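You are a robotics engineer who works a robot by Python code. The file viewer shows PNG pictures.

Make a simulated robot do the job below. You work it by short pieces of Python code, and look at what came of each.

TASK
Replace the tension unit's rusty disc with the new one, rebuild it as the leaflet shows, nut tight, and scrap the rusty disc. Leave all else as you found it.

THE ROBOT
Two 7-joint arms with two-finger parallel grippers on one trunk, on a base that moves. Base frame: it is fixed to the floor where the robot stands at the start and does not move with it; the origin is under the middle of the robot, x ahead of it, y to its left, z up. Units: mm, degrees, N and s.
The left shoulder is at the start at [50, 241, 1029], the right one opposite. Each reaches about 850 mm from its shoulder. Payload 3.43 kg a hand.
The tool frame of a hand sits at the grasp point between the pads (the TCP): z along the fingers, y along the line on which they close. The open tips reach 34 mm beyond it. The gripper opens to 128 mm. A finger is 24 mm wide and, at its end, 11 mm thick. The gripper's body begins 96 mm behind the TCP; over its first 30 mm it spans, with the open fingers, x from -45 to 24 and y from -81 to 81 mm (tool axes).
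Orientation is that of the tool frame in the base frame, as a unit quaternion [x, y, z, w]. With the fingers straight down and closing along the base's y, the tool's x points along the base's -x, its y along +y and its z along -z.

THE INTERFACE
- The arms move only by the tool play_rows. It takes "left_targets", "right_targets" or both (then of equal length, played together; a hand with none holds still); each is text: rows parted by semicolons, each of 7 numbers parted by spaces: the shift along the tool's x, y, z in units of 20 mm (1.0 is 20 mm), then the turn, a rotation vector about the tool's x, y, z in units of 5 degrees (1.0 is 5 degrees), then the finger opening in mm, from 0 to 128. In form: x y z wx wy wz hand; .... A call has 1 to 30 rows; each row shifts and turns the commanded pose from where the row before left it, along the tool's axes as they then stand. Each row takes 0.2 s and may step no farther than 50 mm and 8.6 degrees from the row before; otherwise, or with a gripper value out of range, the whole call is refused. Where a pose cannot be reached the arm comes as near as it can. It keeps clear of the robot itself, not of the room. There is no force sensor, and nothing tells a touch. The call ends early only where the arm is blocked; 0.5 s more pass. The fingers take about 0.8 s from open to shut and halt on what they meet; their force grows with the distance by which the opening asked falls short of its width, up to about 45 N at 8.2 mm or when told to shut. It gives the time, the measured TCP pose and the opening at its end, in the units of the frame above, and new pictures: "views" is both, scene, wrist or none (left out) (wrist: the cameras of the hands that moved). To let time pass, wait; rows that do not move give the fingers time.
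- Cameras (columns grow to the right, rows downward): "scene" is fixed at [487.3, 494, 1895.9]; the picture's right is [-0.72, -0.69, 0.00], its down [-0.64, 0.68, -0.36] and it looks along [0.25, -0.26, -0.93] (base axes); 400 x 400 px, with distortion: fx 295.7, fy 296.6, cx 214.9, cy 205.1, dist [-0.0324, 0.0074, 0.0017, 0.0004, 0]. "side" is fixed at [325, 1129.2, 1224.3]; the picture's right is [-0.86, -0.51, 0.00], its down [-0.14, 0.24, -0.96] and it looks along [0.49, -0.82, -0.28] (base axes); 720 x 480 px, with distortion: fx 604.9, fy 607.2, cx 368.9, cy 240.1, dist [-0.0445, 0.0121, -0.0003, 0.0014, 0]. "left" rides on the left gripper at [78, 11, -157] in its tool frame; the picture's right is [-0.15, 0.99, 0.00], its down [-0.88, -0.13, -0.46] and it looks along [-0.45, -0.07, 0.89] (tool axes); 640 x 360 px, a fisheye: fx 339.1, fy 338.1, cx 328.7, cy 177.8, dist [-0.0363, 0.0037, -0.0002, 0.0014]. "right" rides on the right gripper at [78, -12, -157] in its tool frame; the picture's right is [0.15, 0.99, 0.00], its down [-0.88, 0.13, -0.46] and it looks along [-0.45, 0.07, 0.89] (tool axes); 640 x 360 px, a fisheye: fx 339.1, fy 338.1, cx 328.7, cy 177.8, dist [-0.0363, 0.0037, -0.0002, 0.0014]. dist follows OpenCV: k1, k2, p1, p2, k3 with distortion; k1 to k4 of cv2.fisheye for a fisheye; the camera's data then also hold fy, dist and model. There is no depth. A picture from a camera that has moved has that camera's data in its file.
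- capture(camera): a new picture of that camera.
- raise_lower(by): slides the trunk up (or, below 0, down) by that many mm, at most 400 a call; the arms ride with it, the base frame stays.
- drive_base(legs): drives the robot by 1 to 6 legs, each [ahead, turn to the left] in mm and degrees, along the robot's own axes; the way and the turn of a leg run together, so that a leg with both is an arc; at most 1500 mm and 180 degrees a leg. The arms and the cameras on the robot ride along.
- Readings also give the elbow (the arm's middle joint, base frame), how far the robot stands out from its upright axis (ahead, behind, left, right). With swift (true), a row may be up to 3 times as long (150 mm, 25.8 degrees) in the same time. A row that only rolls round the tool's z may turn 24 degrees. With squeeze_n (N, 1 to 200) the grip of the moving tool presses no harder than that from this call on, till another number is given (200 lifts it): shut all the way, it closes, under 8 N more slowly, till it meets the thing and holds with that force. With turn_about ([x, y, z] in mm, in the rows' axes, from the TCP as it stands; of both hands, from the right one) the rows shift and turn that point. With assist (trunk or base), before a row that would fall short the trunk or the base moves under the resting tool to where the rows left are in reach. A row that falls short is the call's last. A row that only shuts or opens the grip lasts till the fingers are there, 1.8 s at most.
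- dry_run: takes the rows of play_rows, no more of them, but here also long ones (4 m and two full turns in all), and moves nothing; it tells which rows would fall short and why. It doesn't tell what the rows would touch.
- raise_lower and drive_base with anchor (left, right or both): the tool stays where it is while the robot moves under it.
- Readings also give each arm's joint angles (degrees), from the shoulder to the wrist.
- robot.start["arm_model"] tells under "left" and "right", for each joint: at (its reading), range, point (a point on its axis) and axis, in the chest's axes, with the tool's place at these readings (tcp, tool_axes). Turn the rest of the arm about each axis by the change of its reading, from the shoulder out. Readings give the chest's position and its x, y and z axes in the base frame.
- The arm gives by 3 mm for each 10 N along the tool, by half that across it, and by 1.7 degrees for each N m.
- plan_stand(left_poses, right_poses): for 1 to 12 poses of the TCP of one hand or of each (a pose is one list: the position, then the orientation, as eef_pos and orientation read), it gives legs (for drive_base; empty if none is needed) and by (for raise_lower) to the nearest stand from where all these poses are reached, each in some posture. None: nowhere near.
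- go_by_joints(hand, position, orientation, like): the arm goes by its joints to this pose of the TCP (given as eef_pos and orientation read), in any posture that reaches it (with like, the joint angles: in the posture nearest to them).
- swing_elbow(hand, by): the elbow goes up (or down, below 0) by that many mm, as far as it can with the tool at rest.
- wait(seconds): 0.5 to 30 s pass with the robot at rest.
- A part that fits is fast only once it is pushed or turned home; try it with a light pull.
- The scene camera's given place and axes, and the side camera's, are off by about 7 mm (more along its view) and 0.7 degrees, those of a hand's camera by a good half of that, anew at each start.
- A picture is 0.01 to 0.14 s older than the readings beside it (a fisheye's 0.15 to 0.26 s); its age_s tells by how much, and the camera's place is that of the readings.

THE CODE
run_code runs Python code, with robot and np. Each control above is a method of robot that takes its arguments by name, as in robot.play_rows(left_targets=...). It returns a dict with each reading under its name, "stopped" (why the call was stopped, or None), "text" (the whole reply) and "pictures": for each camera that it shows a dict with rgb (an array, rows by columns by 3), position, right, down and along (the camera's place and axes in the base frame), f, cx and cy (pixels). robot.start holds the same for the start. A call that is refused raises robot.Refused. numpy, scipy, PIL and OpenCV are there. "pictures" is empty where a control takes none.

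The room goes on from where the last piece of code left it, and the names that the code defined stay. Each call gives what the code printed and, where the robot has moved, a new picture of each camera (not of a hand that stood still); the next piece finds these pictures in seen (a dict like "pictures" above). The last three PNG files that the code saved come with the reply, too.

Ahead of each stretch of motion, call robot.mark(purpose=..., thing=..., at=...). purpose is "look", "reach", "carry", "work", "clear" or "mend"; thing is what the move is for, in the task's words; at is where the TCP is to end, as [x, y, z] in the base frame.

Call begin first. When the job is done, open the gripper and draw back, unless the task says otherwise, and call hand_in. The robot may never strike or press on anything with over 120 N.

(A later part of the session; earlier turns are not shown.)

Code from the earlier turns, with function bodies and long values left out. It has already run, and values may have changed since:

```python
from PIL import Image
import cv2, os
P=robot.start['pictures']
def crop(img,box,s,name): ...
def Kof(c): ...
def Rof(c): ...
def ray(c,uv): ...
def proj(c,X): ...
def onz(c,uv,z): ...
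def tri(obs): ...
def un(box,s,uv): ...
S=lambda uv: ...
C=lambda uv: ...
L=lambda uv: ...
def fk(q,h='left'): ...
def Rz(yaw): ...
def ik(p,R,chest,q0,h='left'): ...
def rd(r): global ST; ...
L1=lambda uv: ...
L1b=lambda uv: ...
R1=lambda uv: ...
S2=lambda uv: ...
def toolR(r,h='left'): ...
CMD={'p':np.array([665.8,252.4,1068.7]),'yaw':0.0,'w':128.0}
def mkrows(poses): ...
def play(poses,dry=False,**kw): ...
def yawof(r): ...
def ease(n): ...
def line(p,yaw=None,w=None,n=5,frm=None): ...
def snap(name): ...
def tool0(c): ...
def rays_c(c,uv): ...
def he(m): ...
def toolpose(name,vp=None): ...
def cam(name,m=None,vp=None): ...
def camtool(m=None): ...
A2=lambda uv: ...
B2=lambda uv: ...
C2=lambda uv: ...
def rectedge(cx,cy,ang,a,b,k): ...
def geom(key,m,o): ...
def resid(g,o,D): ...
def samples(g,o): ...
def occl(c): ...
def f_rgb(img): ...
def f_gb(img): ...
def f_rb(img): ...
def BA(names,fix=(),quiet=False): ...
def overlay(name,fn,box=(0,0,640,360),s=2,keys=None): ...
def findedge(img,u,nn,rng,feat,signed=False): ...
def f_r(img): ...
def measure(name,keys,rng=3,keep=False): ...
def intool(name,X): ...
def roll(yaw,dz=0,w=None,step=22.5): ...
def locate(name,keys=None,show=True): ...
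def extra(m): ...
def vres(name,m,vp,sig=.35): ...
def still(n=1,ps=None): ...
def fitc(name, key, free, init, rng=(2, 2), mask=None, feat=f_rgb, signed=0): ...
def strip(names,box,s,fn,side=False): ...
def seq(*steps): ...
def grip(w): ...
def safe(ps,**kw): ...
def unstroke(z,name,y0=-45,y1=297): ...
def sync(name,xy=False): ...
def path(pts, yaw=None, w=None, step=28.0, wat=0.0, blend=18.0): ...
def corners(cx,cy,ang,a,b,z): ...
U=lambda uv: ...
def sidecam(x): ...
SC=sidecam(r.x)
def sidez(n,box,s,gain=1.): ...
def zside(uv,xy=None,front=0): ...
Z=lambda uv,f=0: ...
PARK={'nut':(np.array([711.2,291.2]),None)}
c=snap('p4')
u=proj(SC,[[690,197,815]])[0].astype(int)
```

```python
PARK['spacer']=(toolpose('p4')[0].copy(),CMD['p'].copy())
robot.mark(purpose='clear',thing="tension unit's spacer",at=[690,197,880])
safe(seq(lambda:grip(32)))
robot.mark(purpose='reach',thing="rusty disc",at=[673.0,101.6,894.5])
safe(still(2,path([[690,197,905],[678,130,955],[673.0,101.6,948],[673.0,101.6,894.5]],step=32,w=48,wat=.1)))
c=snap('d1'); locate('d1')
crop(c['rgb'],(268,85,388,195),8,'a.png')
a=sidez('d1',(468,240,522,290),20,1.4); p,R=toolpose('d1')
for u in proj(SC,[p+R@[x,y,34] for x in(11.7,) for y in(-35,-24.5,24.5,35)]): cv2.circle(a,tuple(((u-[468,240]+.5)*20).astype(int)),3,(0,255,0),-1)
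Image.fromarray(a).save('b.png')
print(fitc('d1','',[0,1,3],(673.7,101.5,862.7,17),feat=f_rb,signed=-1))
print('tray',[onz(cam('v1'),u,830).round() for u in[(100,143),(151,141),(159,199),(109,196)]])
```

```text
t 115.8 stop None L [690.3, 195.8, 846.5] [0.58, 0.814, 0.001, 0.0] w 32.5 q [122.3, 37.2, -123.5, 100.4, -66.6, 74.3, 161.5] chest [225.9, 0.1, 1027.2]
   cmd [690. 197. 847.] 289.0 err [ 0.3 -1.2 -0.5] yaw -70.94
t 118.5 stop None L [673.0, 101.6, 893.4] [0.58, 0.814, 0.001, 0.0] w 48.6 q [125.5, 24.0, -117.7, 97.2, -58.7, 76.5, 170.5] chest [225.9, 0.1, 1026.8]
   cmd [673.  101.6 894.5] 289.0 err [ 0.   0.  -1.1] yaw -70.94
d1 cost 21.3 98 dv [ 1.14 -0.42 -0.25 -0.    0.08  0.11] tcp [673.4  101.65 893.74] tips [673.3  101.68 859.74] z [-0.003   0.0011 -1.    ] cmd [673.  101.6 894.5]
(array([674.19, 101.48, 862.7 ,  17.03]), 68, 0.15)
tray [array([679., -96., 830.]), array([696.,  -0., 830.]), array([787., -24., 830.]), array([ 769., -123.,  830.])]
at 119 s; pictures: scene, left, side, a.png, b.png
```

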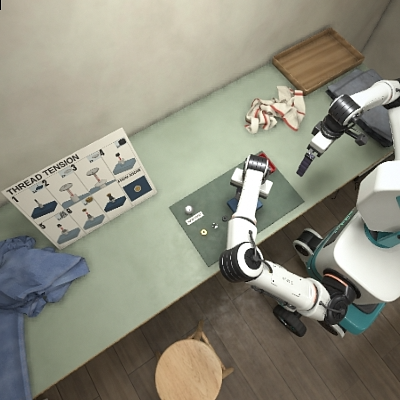

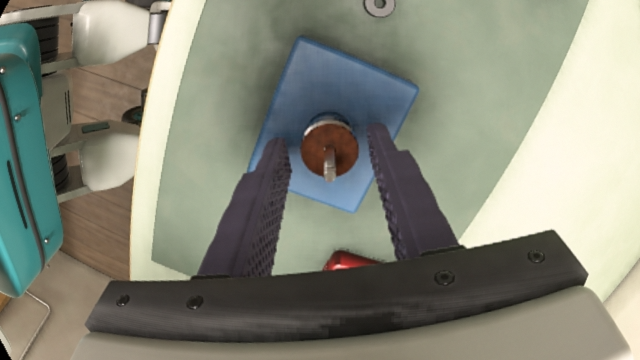

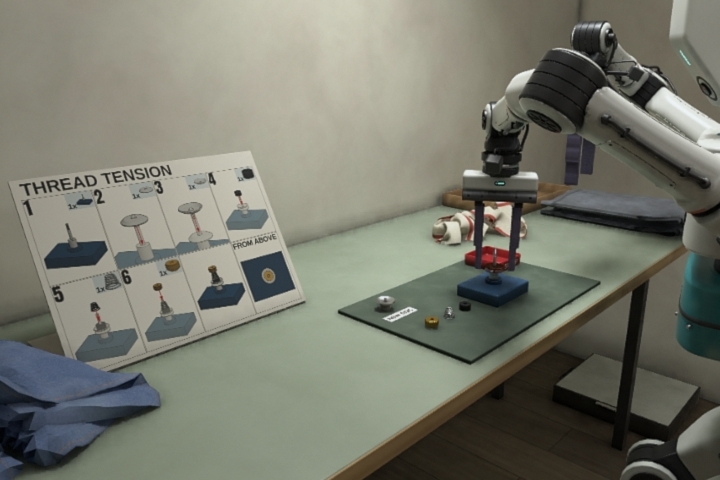

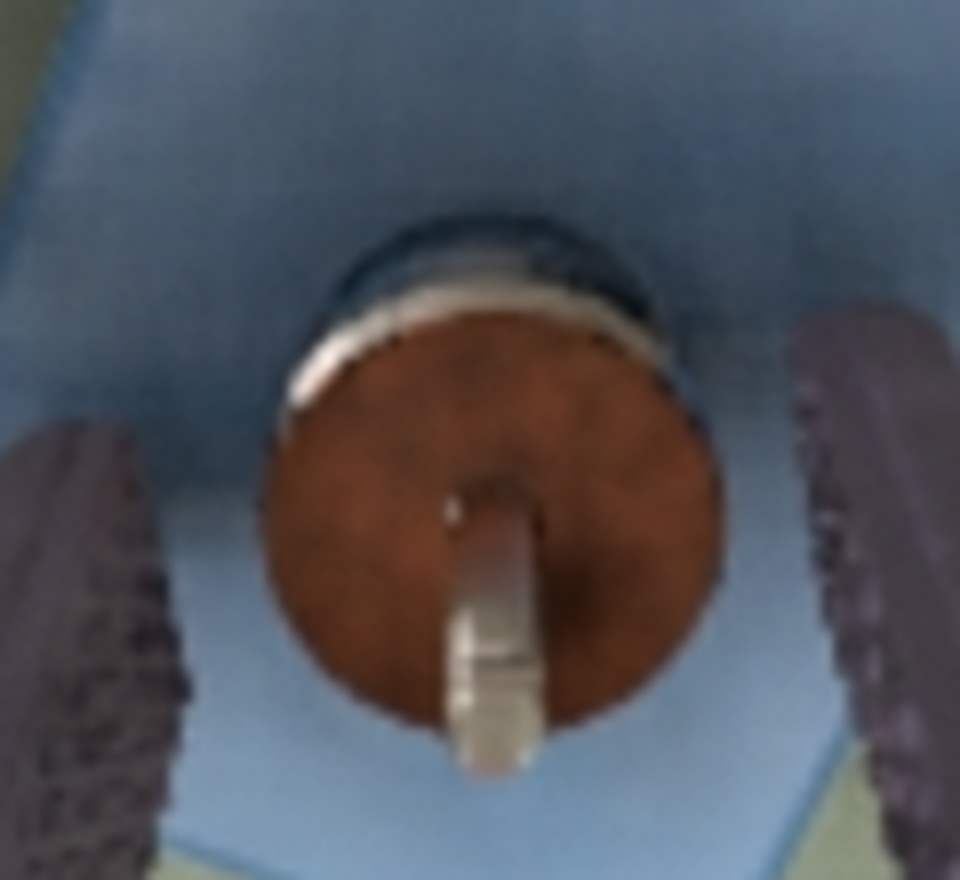

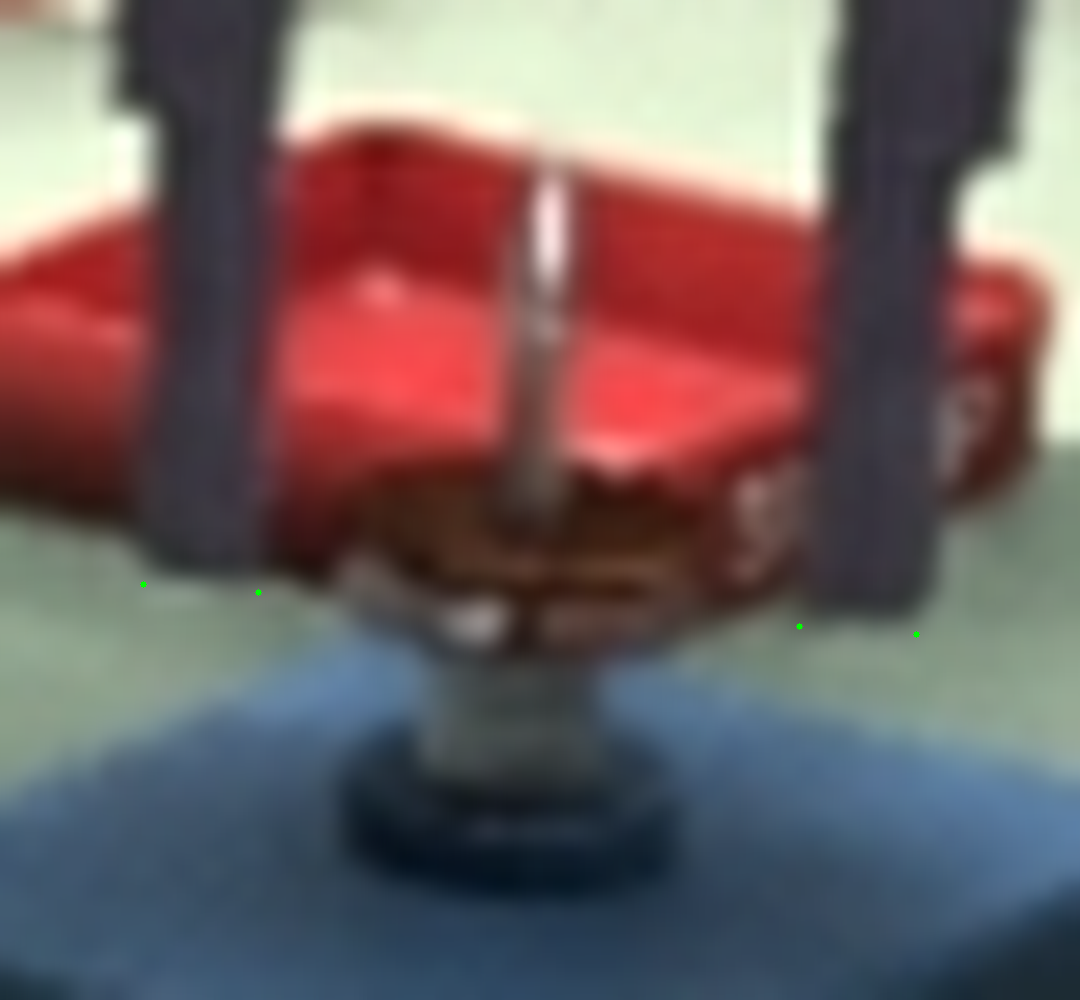

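```python
print(robot.dry_run(left_targets=mkrows(path([[673,101.6,950],[740,-52,920],[740,-52,852]],yaw=270,step=30)))['text'])
robot.mark(purpose='reach',thing="rusty disc",at=[673.7,101.6,894.2])
safe(seq(lambda:line([673.7,101.6,894.2],w=41,n=1),lambda:still(1),lambda:grip(0),lambda:still(1)),squeeze_n=20)
c=snap('d2'); c['w']=33; locate('d2')
robot.mark(purpose='carry',thing="rusty disc",at=[740,-52,852])
safe(still(2,line(CMD['p']+[0,0,46],n=6)))
c=snap('d3'); c['w']=33; locate('d3')
strip(['d2','d3'],(285,85,371,190),7,'a.png')
Image.fromarray(np.hstack([sidez(n,(473,220,518,285),14,1.3) for n in('d2','d3')])).save('b.png')
for n in('d2','d3'):
    z=862.7+toolpose(n)[0][2]-toolpose('d2')[0][2]; f=fitc(n,'',[0,1,3],(674,101.5,z,17),feat=f_rb,signed=-1,mask=lambda a:(abs(a-90)<60)|(abs(a+90)<60)); print(f,intool(n,f[0][:3]))
```

```text
every row is in reach
t 120.3 stop None L [673.4, 101.2, 893.5] [0.58, 0.814, 0.001, 0.0] w 34.3 q [125.5, 23.9, -117.7, 97.1, -58.7, 76.5, 170.5] chest [225.9, 0.1, 1026.8]
   cmd [673.7 101.6 894.2] 289.0 err [-0.3 -0.4 -0.7] yaw -70.94
d2 cost 16.5 107 dv [ 1.24 -0.52 -0.05  0.01  0.08  0.11] tcp [673.92 101.22 893.96] tips [673.82 101.26 859.96] z [-0.0029  0.0012 -1.    ] cmd [673.7 101.6 894.2]
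t 122.0 stop None L [673.2, 102.1, 939.8] [0.58, 0.814, 0.001, 0.0] w 34.3 q [128.9, 23.8, -114.9, 93.4, -55.1, 82.5, 168.5] chest [224.6, -0.5, 1028.9]
   cmd [673.7 101.6 940.2] 289.0 err [-0.5  0.5 -0.4] yaw -70.94
d3 cost 19.5 112 dv [-0.6  -0.36  0.25 -0.11  0.05  0.04] tcp [674.18 101.28 941.01] tips [674.07 101.26 907.01] z [-3.1e-03 -5.0e-04 -1.0e+00] cmd [673.7 101.6 940.2]
(array([673.91, 101.27, 862.7 ,  16.89]), 42, 0.13) [-1.000e-02  8.000e-02  3.126e+01]
(array([673.87, 101.25, 909.75,  16.93]), 46, 0.12) [ 0.06 -0.2  31.26]
at 122 s; pictures: scene, left, side, a.png, b.png
```

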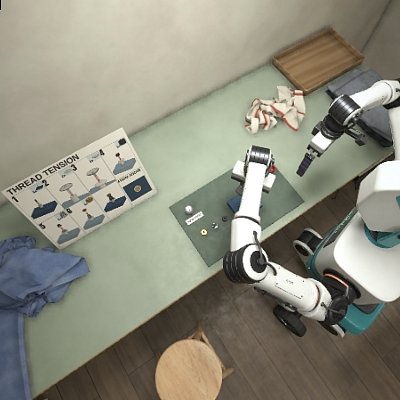

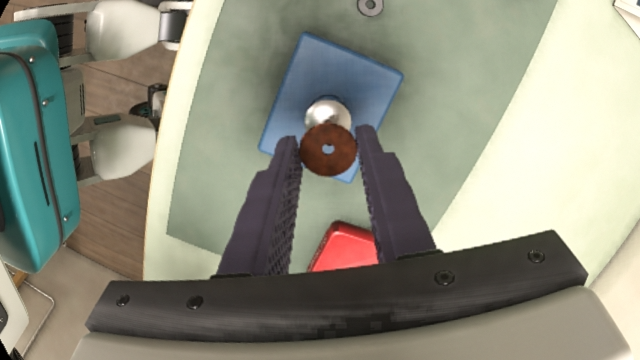

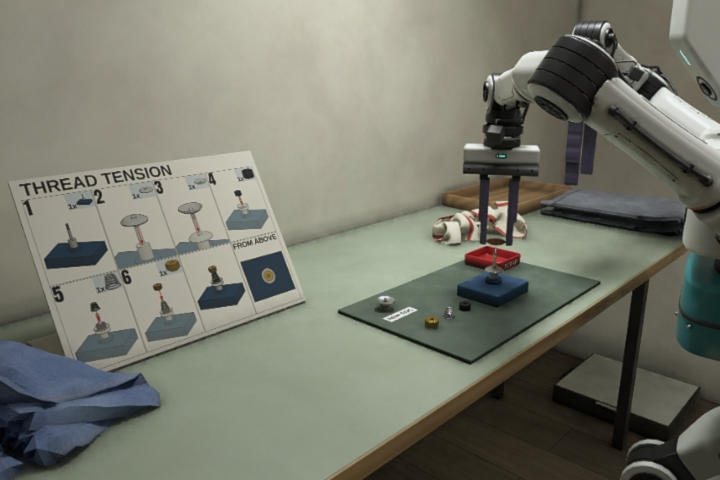

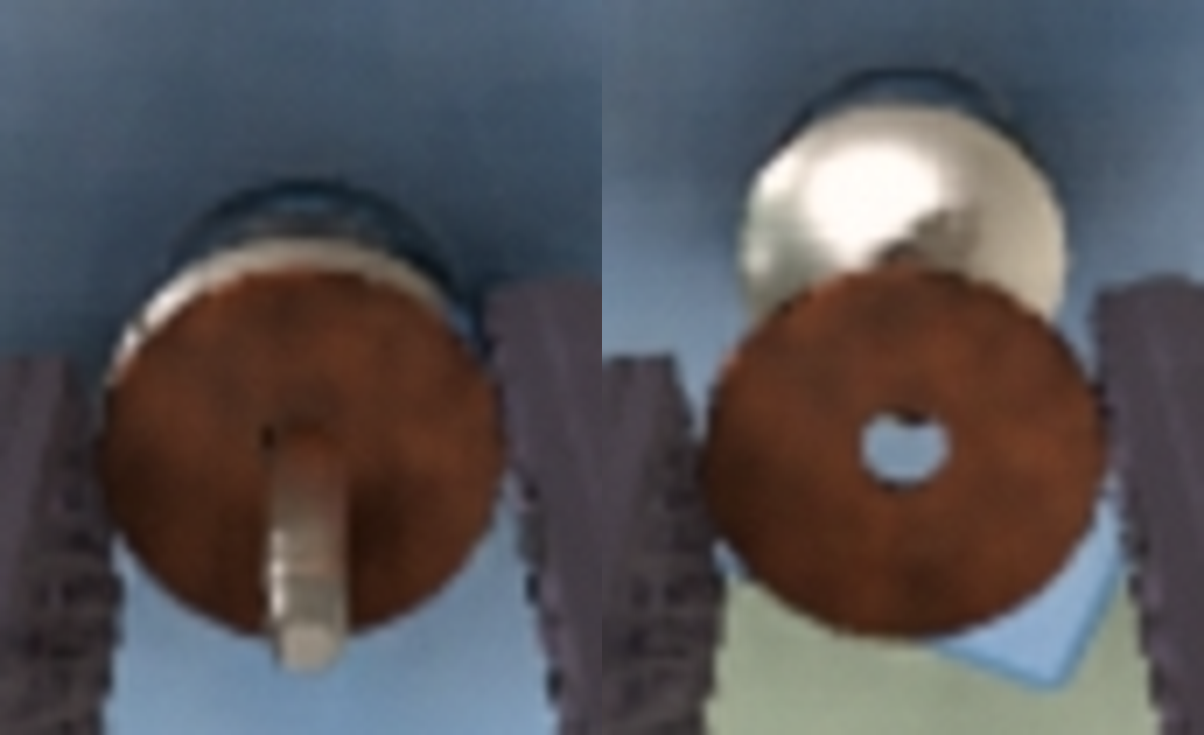

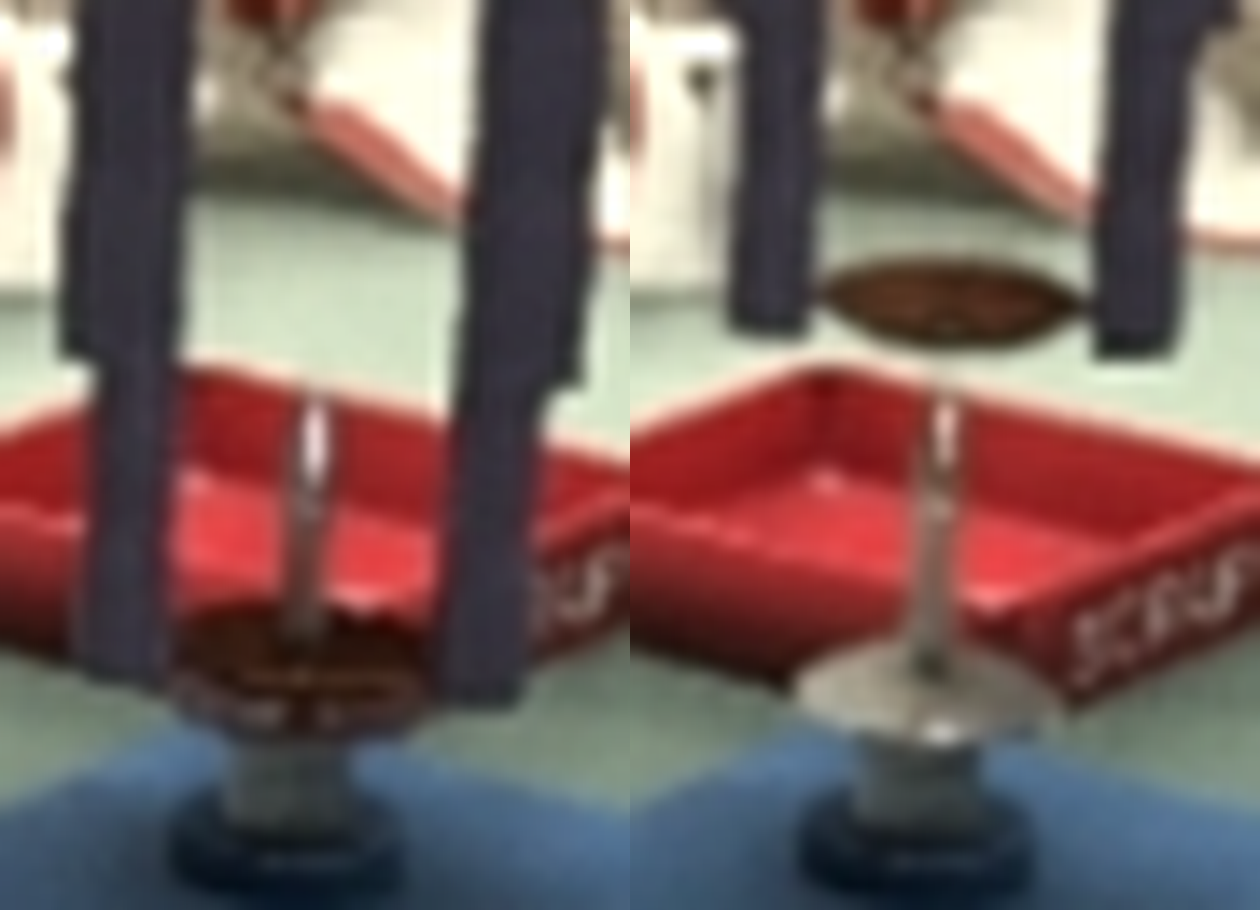

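```python
q=np.array(ST['left_joint angles']); ch=np.array([225,0,1028.])
for tgt,yaw in[([735,-52,900],270),([735,-52,848],270),([738,-45,848],270)]:
    qq,e=ik(np.array(tgt),Rz(yaw),ch,q); _,_,pts=fk(qq); el,wr=pts[3]+ch,pts[5]+ch
    seg=el+(wr-el)*np.linspace(0,1,40)[:,None]
    lo,hi=np.array([555,-195,1130]),np.array([625,-32,1200]); d1=np.linalg.norm(np.maximum(0,np.maximum(lo-seg,seg-hi)),axis=1).min()
    d2=min(np.linalg.norm(seg-[579,-113,z],axis=1).min() for z in(1200,1235,1270))
    print(qq,e,el.round(),wr.round(),'to body',round(d1),'to wrist axis',round(d2))
```

```text
[ 115.   -6. -112.   57.  -56.   85.  147.] 0.0 [ 556.  190. 1151.] [ 735.  -50. 1135.] to body 77 to wrist axis 174
[ 111.   -6. -114.   60.  -59.   80.  148.] 0.0 [ 564.  191. 1130.] [ 733.  -54. 1086.] to body 83 to wrist axis 193
[ 111.   -5. -114.   60.  -59.   80.  148.] 0.0 [ 565.  196. 1131.] [ 738.  -46. 1088.] to body 89 to wrist axis 199
at 122 s; pictures: none, as the robot has not moved
```

```python
safe(still(1,path([[682,78,944],[735,-52,905],[735,-52,848.5]],yaw=268,step=30)))
c=snap('d4'); c['w']=33; locate('d4')
crop(c['rgb'],(200,30,460,270),4,'a.png')
Image.fromarray(sidez('d4',(455,225,535,280),14,1.3)).save('b.png')
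```

```text
t 124.8 stop None L [734.2, -52.2, 848.4] [0.72, 0.694, -0.001, -0.001] w 34.3 q [110.0, -5.6, -113.0, 59.8, -59.8, 80.2, 146.6] chest [224.6, -0.5, 1028.9]
   cmd [735.  -52.  848.5] 268.0 err [-0.8 -0.2 -0.1] yaw -92.11
d4 cost 10.2 61 dv [-1.76  0.32  1.89  0.04  0.09  0.48] tcp [735.25 -51.75 849.6 ] tips [735.03 -51.67 815.6 ] z [-0.0066  0.0026 -1.    ] cmd [735.  -52.  848.5]
at 125 s; pictures: scene, left, side, a.png, b.png
```

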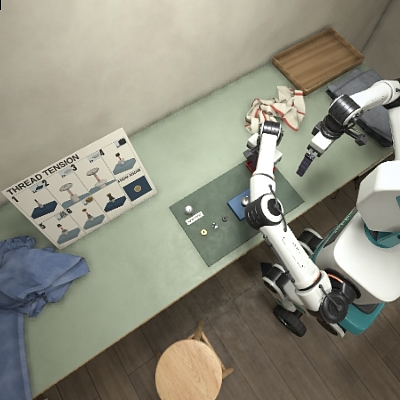

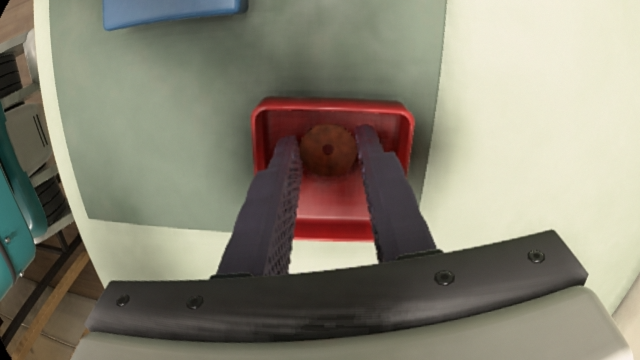

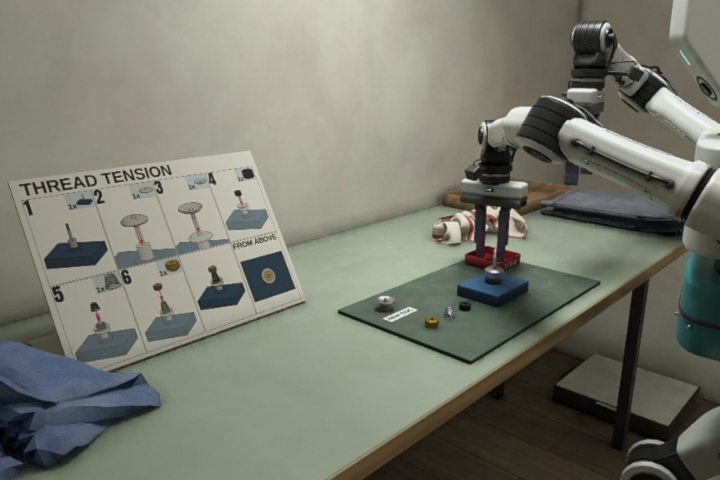

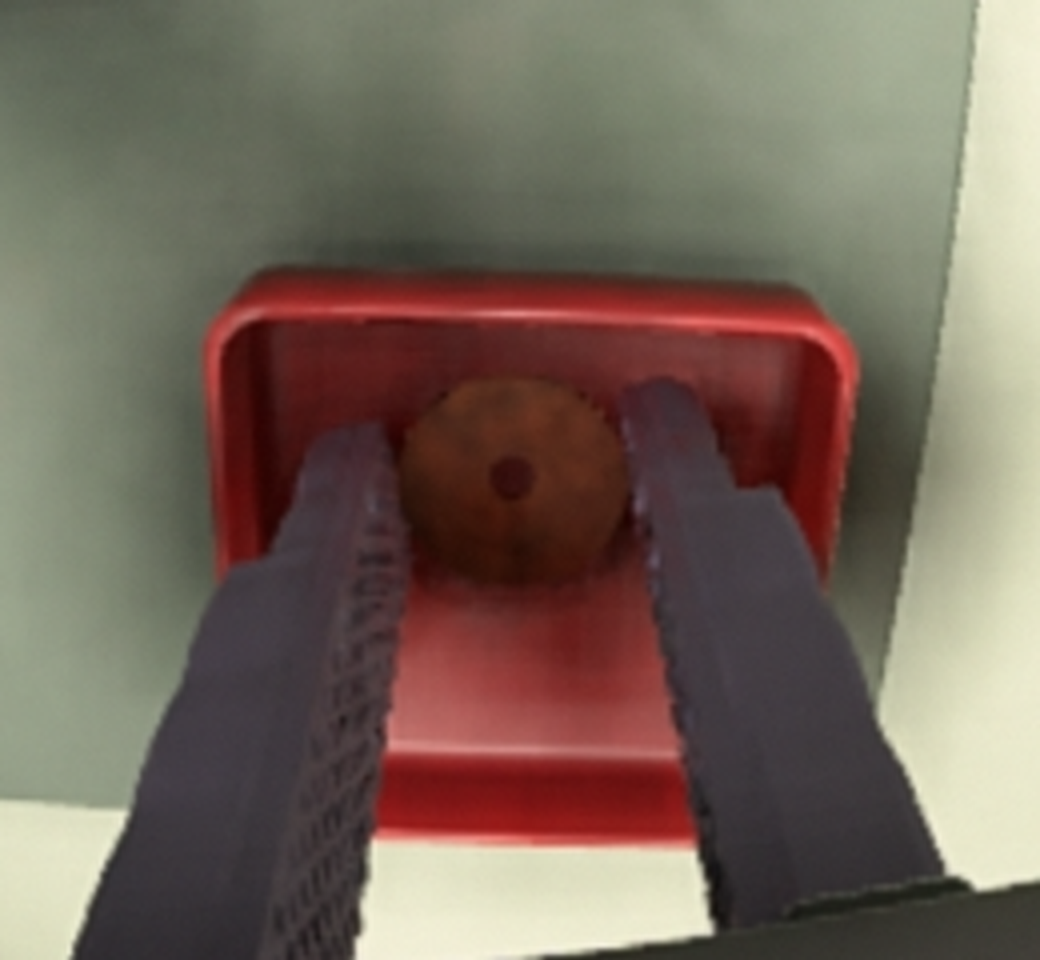

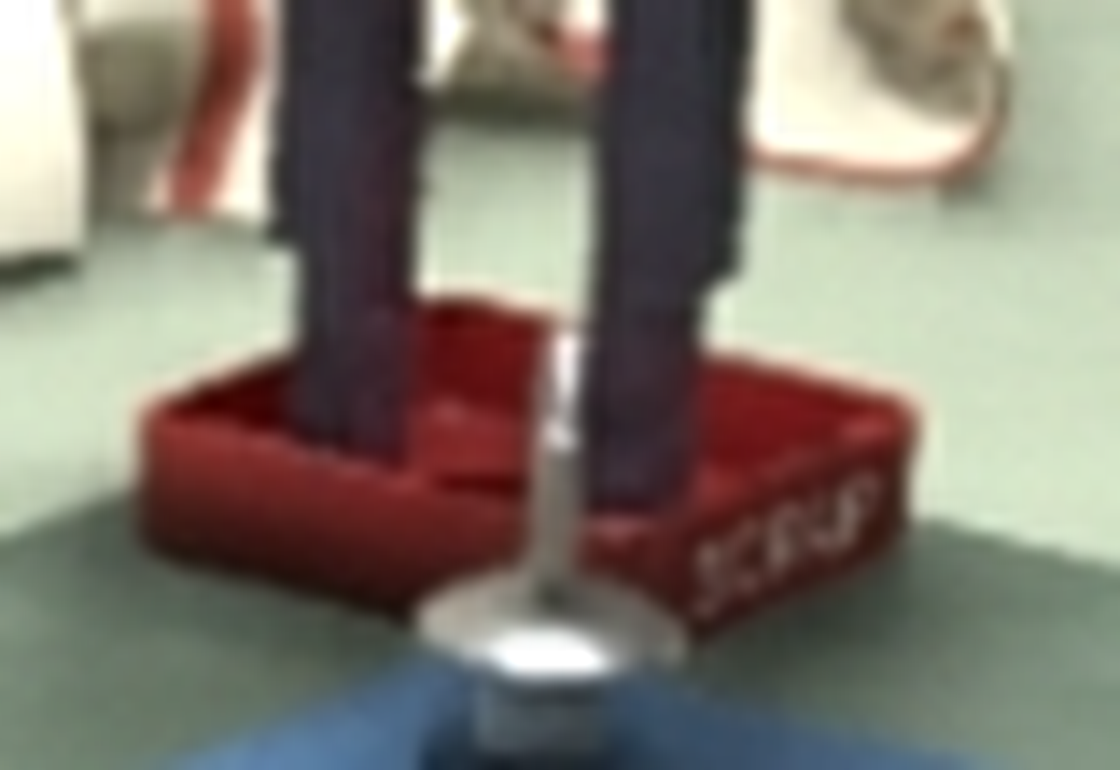

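```python
lf=onz(SC,(305,301),805); print('leaflet foot',lf.round(),onz(P['scene'],(155,193),805).round())
top=tri([(SC,(250,151)),(P['scene'],(122,127))]); print('leaflet top',top)
assert np.hypot(*(lf[:2]-[813,266]))>100 and np.hypot(*(top[0][:2]-[813,266]))>160
robot.mark(purpose='carry',thing="rusty disc",at=[735,-52,846])
safe(seq(lambda:line([735,-52,846],n=1),lambda:grip(45)))
robot.mark(purpose='reach',thing="new disc",at=[812.5,266,856])
safe(still(2,path([[735,-52,910],[790,150,925],[812.5,266,905],[812.5,266,856]],yaw=289,w=50,wat=.15,step=38)))
c=snap('e1'); locate('e1')
crop(c['rgb'],(268,85,388,195),8,'a.png')
u=proj(SC,[[813,266,822]])[0].astype(int); bx=(u[0]-30,u[1]-22,u[0]+30,u[1]+22)
a=sidez('e1',bx,18,1.8); p,R=toolpose('e1')
for u in proj(SC,[p+R@[x,y,34] for x in(11.7,) for y in(-36,-25.5,25.5,36)]): cv2.circle(a,tuple(((u-bx[:2]+.5)*18).astype(int)),3,(0,255,0),-1)
Image.fromarray(a).save('b.png')
f=fitc('e1','',[0,1,3],(813,265.8,823.5,17.2),rng=(3,2,2)); print(f,intool('e1',f[0][:3]))
```

```text
leaflet foot [959. 305. 805.] [985. 321. 805.]
leaflet top (array([1114.6,  272.8, 1068.1]), [9.6, 9.6])
t 125.7 stop None L [734.4, -51.4, 845.3] [0.72, 0.694, -0.001, -0.001] w 45.4 q [109.9, -5.6, -113.1, 59.9, -59.9, 80.0, 146.7] chest [224.5, -0.5, 1028.9]
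   cmd [735. -52. 846.] 268.0 err [-0.6  0.6 -0.7] yaw -92.11
t 129.8 stop None L [810.5, 266.4, 854.7] [0.582, 0.813, -0.001, -0.002] w 50.3 q [111.3, 30.2, -119.6, 62.7, -65.0, 83.0, 134.9] chest [226.1, 0.4, 1029.8]
   cmd [812.5 266.  856. ] 289.0 err [-2.   0.4 -1.3] yaw -71.2
e1 cost 24.7 92 dv [ 1.1  -0.08 -0.4   0.37  0.28 -0.07] tcp [813.54 266.47 855.94] tips [813.29 266.61 821.94] z [-0.0074  0.0042 -1.    ] cmd [812.5 266.  856. ]
(array([812.93, 265.39, 823.5 ,  17.3 ]), 53, 0.27) [-1.03 -0.74 32.44]
at 130 s; pictures: scene, left, side, a.png, b.png
```

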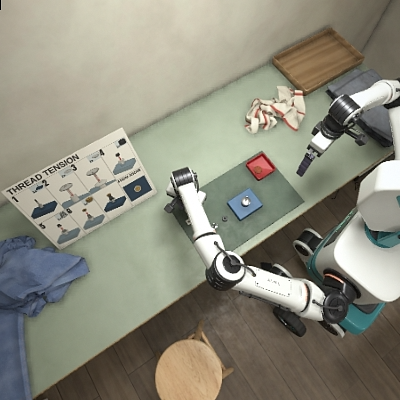

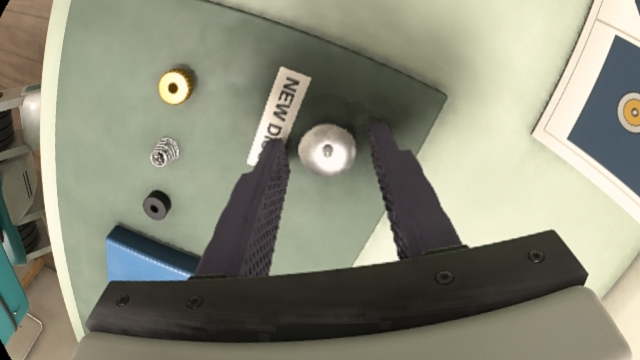

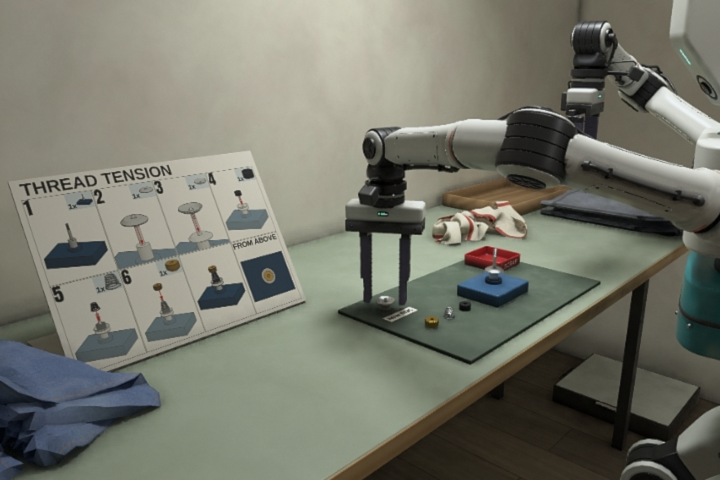

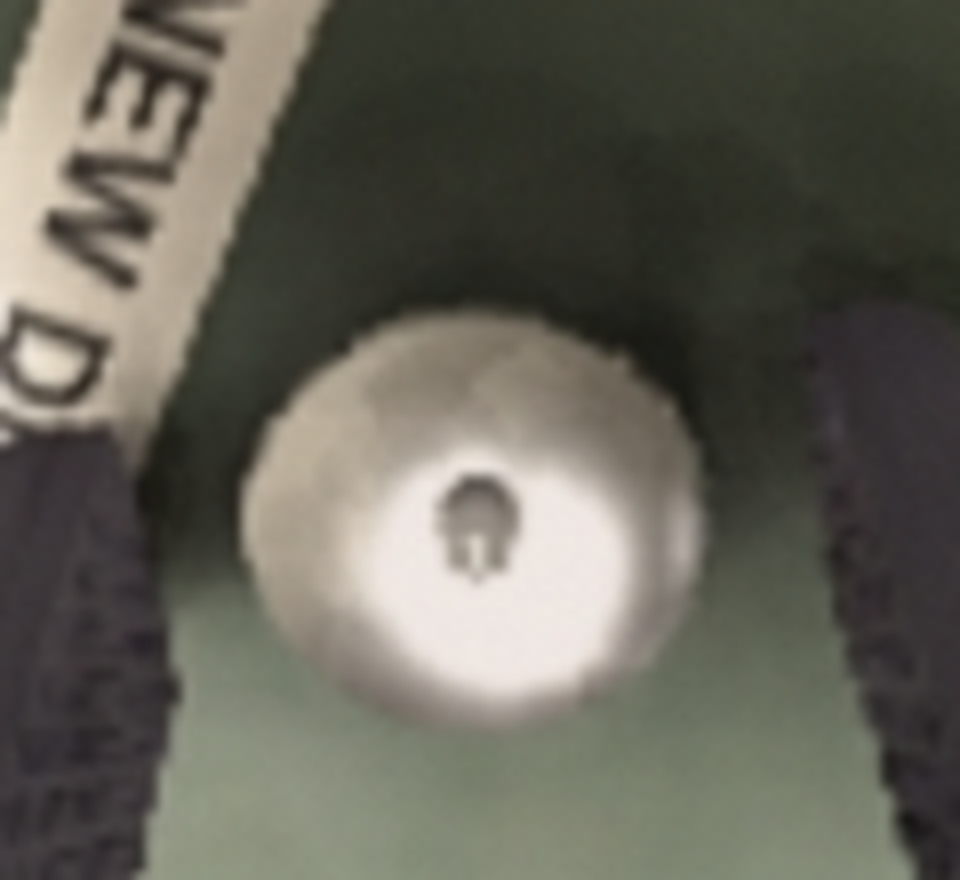

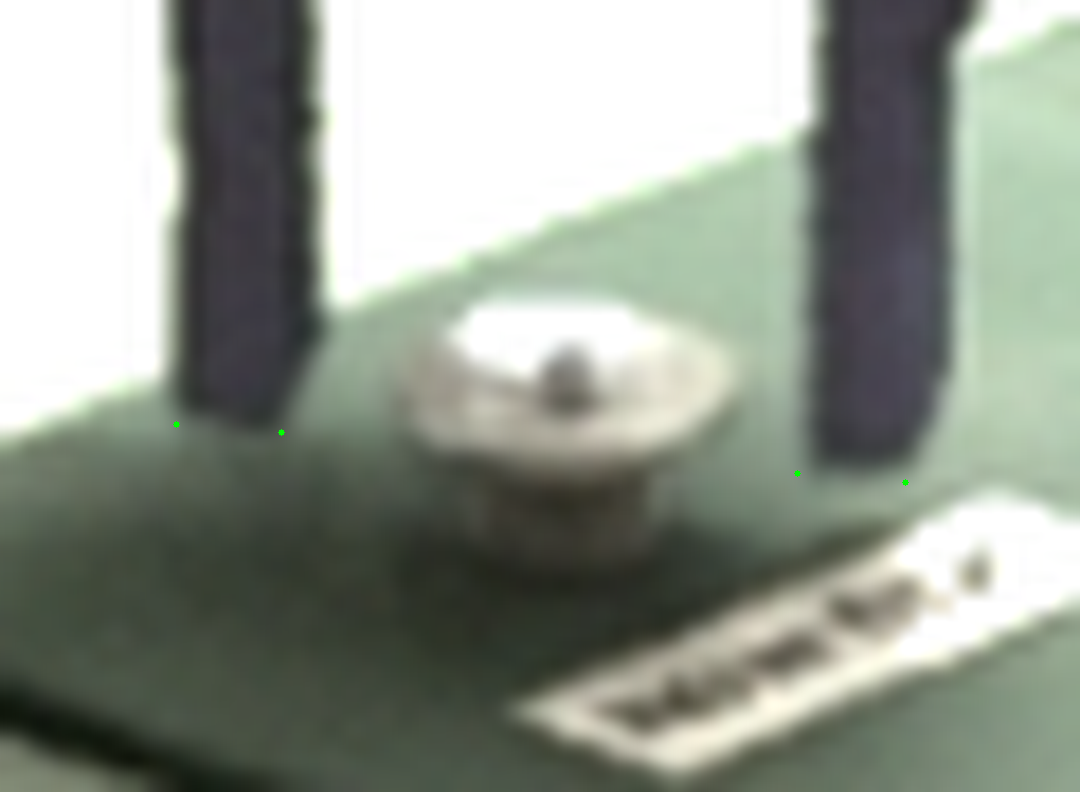

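```python
robot.mark(purpose='reach',thing="new disc",at=[812.1,264.8,854.5])
safe(seq(lambda:line(CMD['p']+[-.4,-1.2,-1.5],w=42,n=1),lambda:still(1),lambda:grip(0),lambda:still(1)),squeeze_n=25)
c=snap('e2'); c['w']=33; locate('e2')
f=fitc('e2','',[0,1,3],(813,265.8,823.5,17.2),rng=(3,2,2),mask=lambda a:(abs(a-90)<60)|(abs(a+90)<60)); print(f,intool('e2',f[0][:3]))
robot.mark(purpose='carry',thing="new disc",at=[673.8,101.3,894])
if 32<ST['left_width']<36:
    safe(still(2,path([CMD['p']+[0,0,45],[720,160,960],[673.3,101.5,962],[673.3,101.5,938]],step=32,blend=20)))
    c=snap('e3'); c['w']=33; locate('e3')
    strip(['d3','e3'],(285,85,371,190),7,'a.png')
    Image.fromarray(np.hstack([sidez(n,(473,220,518,285),14,1.3) for n in('d3','e3')])).save('b.png')
```

```text
t 131.1 stop None L [812.3, 264.4, 854.3] [0.582, 0.813, -0.001, -0.001] w 34.3 q [111.1, 30.1, -119.6, 62.8, -65.1, 82.7, 135.2] chest [226.1, 0.4, 1029.8]
   cmd [812.1 264.8 854.5] 289.0 err [ 0.2 -0.4 -0.2] yaw -71.2
e2 cost 25.7 103 dv [ 0.63 -0.25  1.29 -0.51  0.22  0.51] tcp [813.82 265.93 855.18] tips [813.59 265.57 821.18] z [-0.0069 -0.0107 -0.9999] cmd [812.1 264.8 854.5]
(array([813.23, 265.81, 823.5 ,  17.66]), 30, 0.26) [ 0.33 -0.28 31.68]
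t 134.4 stop None L [673.2, 100.3, 937.5] [0.582, 0.813, -0.001, -0.001] w 34.3 q [128.1, 24.1, -114.2, 93.6, -55.7, 82.6, 168.7] chest [225.0, -0.8, 1028.1]
   cmd [673.3 101.5 938. ] 289.0 err [-0.1 -1.2 -0.5] yaw -71.2
e3 cost 20.3 113 dv [-0.77 -0.41 -0.24 -0.    0.19  0.08] tcp [674.17 100.51 938.15] tips [673.98 100.45 904.15] z [-0.0055 -0.0016 -1.    ] cmd [673.3 101.5 938. ]
at 134 s; pictures: scene, left, side, a.png, b.png
```

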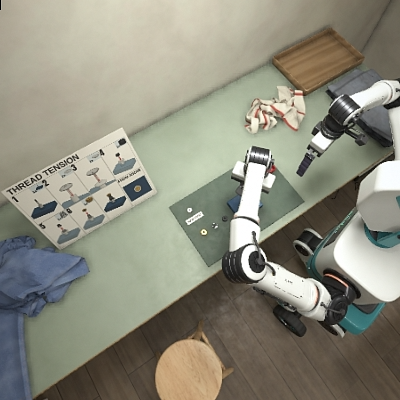

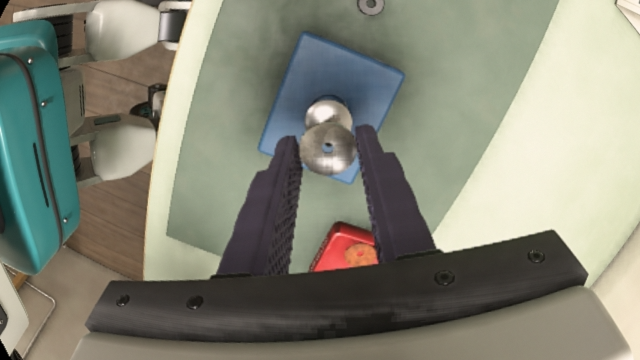

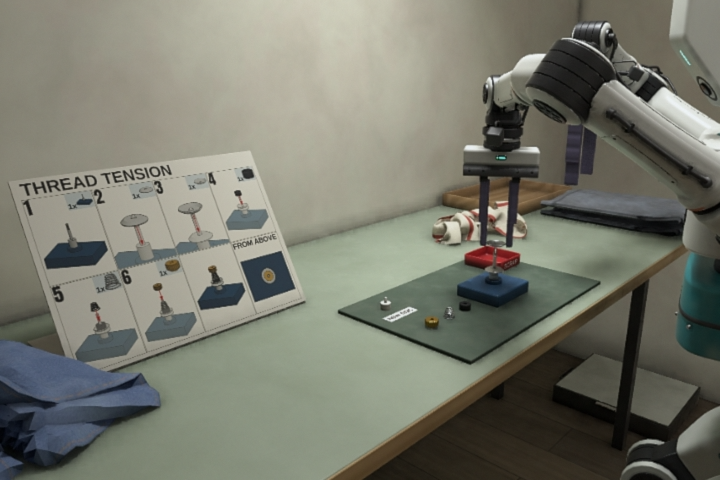

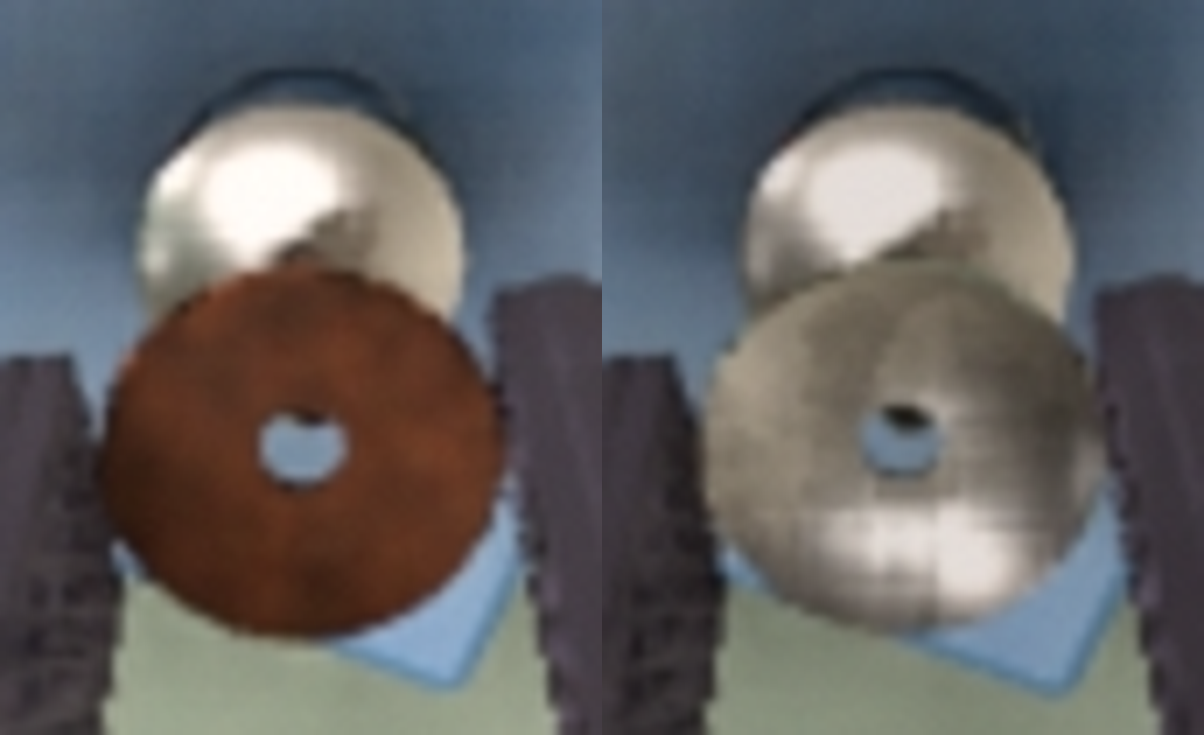

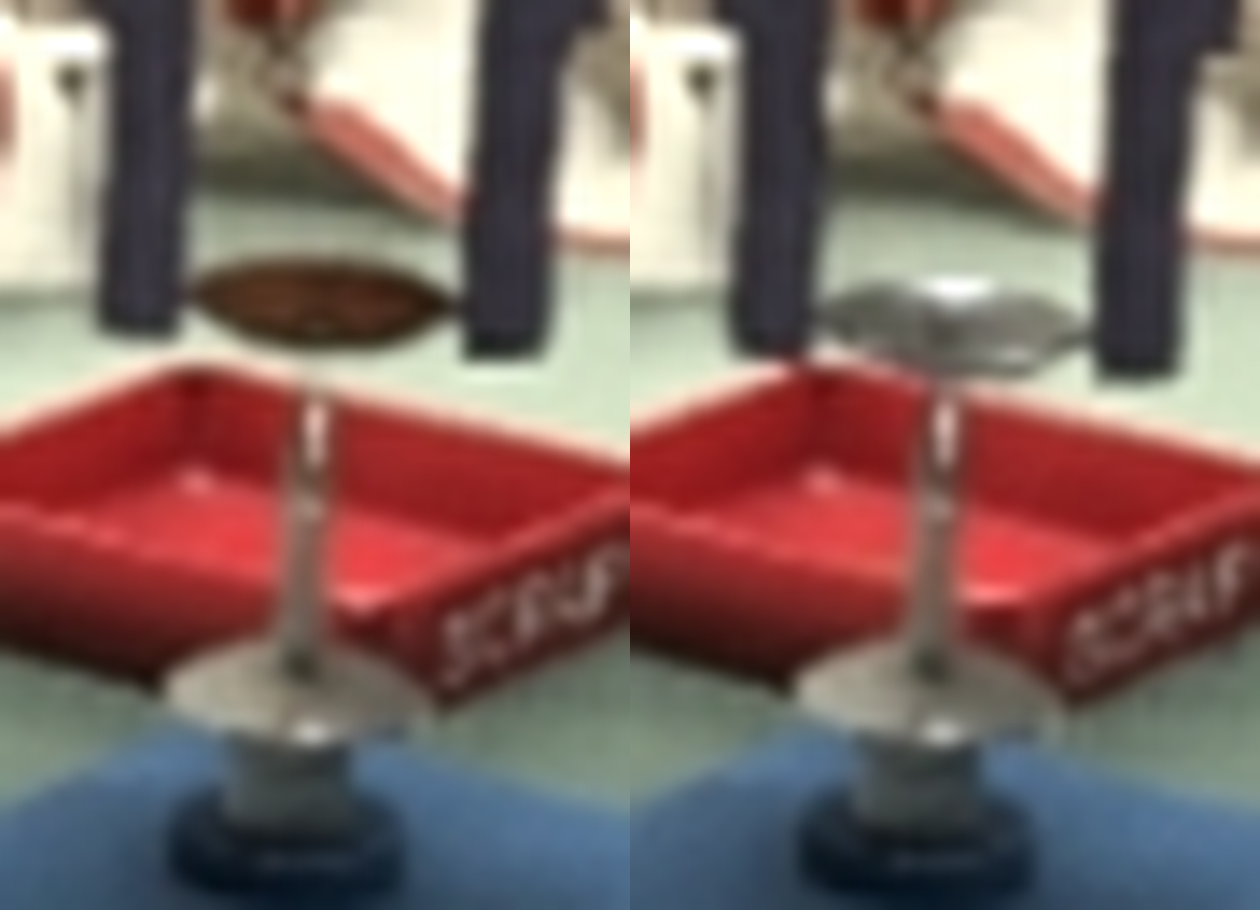

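```python
c=cam('e3'); p,R=toolpose('e3')
hole=onz(c,un((285,85),7,(300,439)),p[2]-31.3-2.6); print('hole',hole.round(2),intool('e3',hole))
c3=cam('d3'); h3=onz(c3,un((285,85),7,(302,448)),toolpose('d3')[0][2]-31.3-2.6); print('rusty hole',h3.round(2),intool('d3',h3))
print('tip d1',onz(cam('d1'),un((268,85),8,(495,745)),898.8).round(2),'tip d2',onz(cam('d2'),un((285,85),7,(309,645)),898.8).round(2),'tip p1',onz(cam('p1'),un((278,85),9,(452,763)),898.8).round(2))
print('far edge e3',onz(c,un((285,85),7,(303,431)),898.6).round(2),'d3',onz(c3,un((285,85),7,(308,423)),898.6).round(2))
for n in('d3','e3'): print(n,'lower disc',fitc(n,'',[0,1,3],(674,101.4,856,17),mask=lambda a:(abs(a+90)<100),feat=f_r,signed=-1))
crop(c['rgb'],(313,133,343,163),30,'a.png')
```

```text
hole [673.62 101.01 904.25] [ 0.64 -0.16 33.9 ]
rusty hole [674.03 101.01 907.11] [-0.22 -0.12 33.9 ]
tip d1 [674.09 101.79 898.8 ] tip d2 [674.18 101.73 898.8 ] tip p1 [674.09 102.14 898.8 ]
far edge e3 [674.13  99.53 898.6 ] d3 [674.75 100.05 898.6 ]
d3 lower disc (array([673.62, 101.58, 856.  ,  17.4 ]), 37, 0.14)
e3 lower disc (array([673.61, 101.16, 856.  ,  17.61]), 38, 0.16)
at 134 s; pictures: a.png
```

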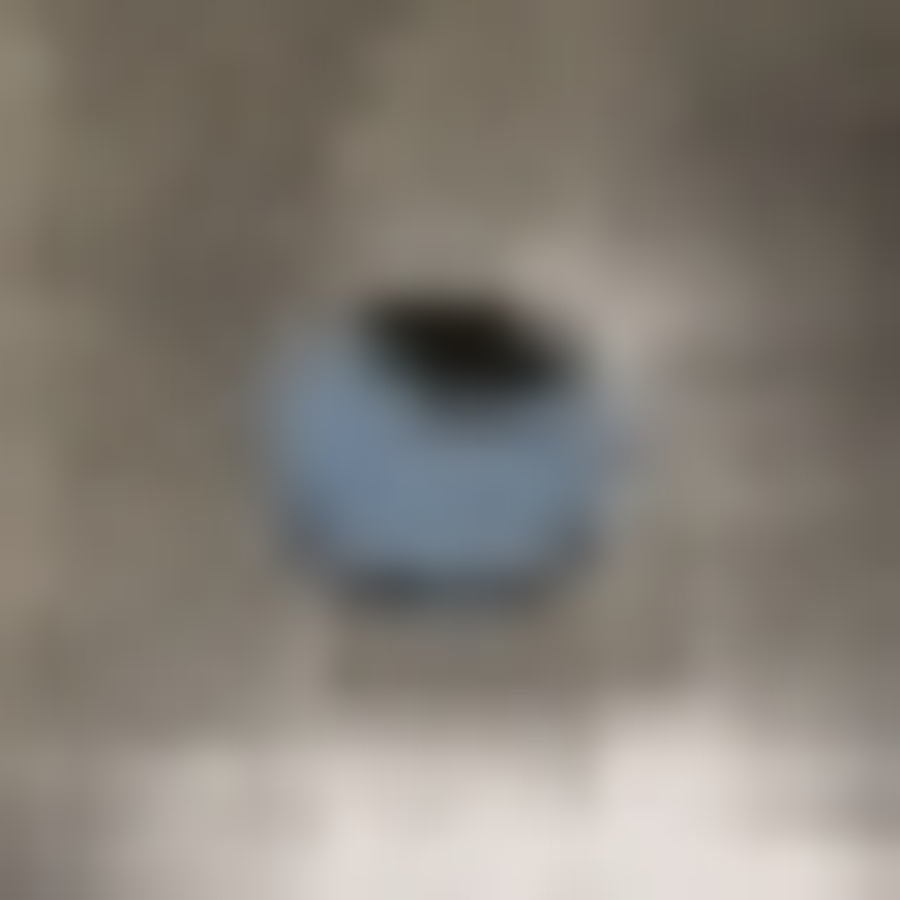

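```python
p=CMD['p']+[.45,.5,0]
safe(still(2,[(p+[0,0,-2],289,0),(p+[0,0,-5.5],289,0),(p+[0,0,-9.5],289,0)]))
c=snap('e4'); c['w']=33; locate('e4')
strip(['e3','e4'],(285,85,371,190),7,'a.png')
Image.fromarray(np.hstack([sidez(n,(473,220,518,285),14,1.3) for n in('e3','e4')])).save('b.png')
```

```text
t 135.5 stop None L [674.5, 100.8, 927.3] [0.582, 0.813, -0.002, -0.001] w 34.3 q [127.3, 24.3, -114.7, 94.6, -56.6, 81.4, 169.1] chest [225.0, -0.8, 1028.1]
   cmd [673.75 102.   928.5 ] 289 err [ 0.8 -1.2 -1.2] yaw -71.2
e4 cost 16.2 111 dv [-0.7  -1.29  0.37 -0.13  0.12  0.16] tcp [674.07 101.6  928.19] tips [673.9  101.5  894.19] z [-0.0052 -0.0031 -1.    ] cmd [673.75 102.   928.5 ]
at 136 s; pictures: scene, left, side, a.png, b.png
```

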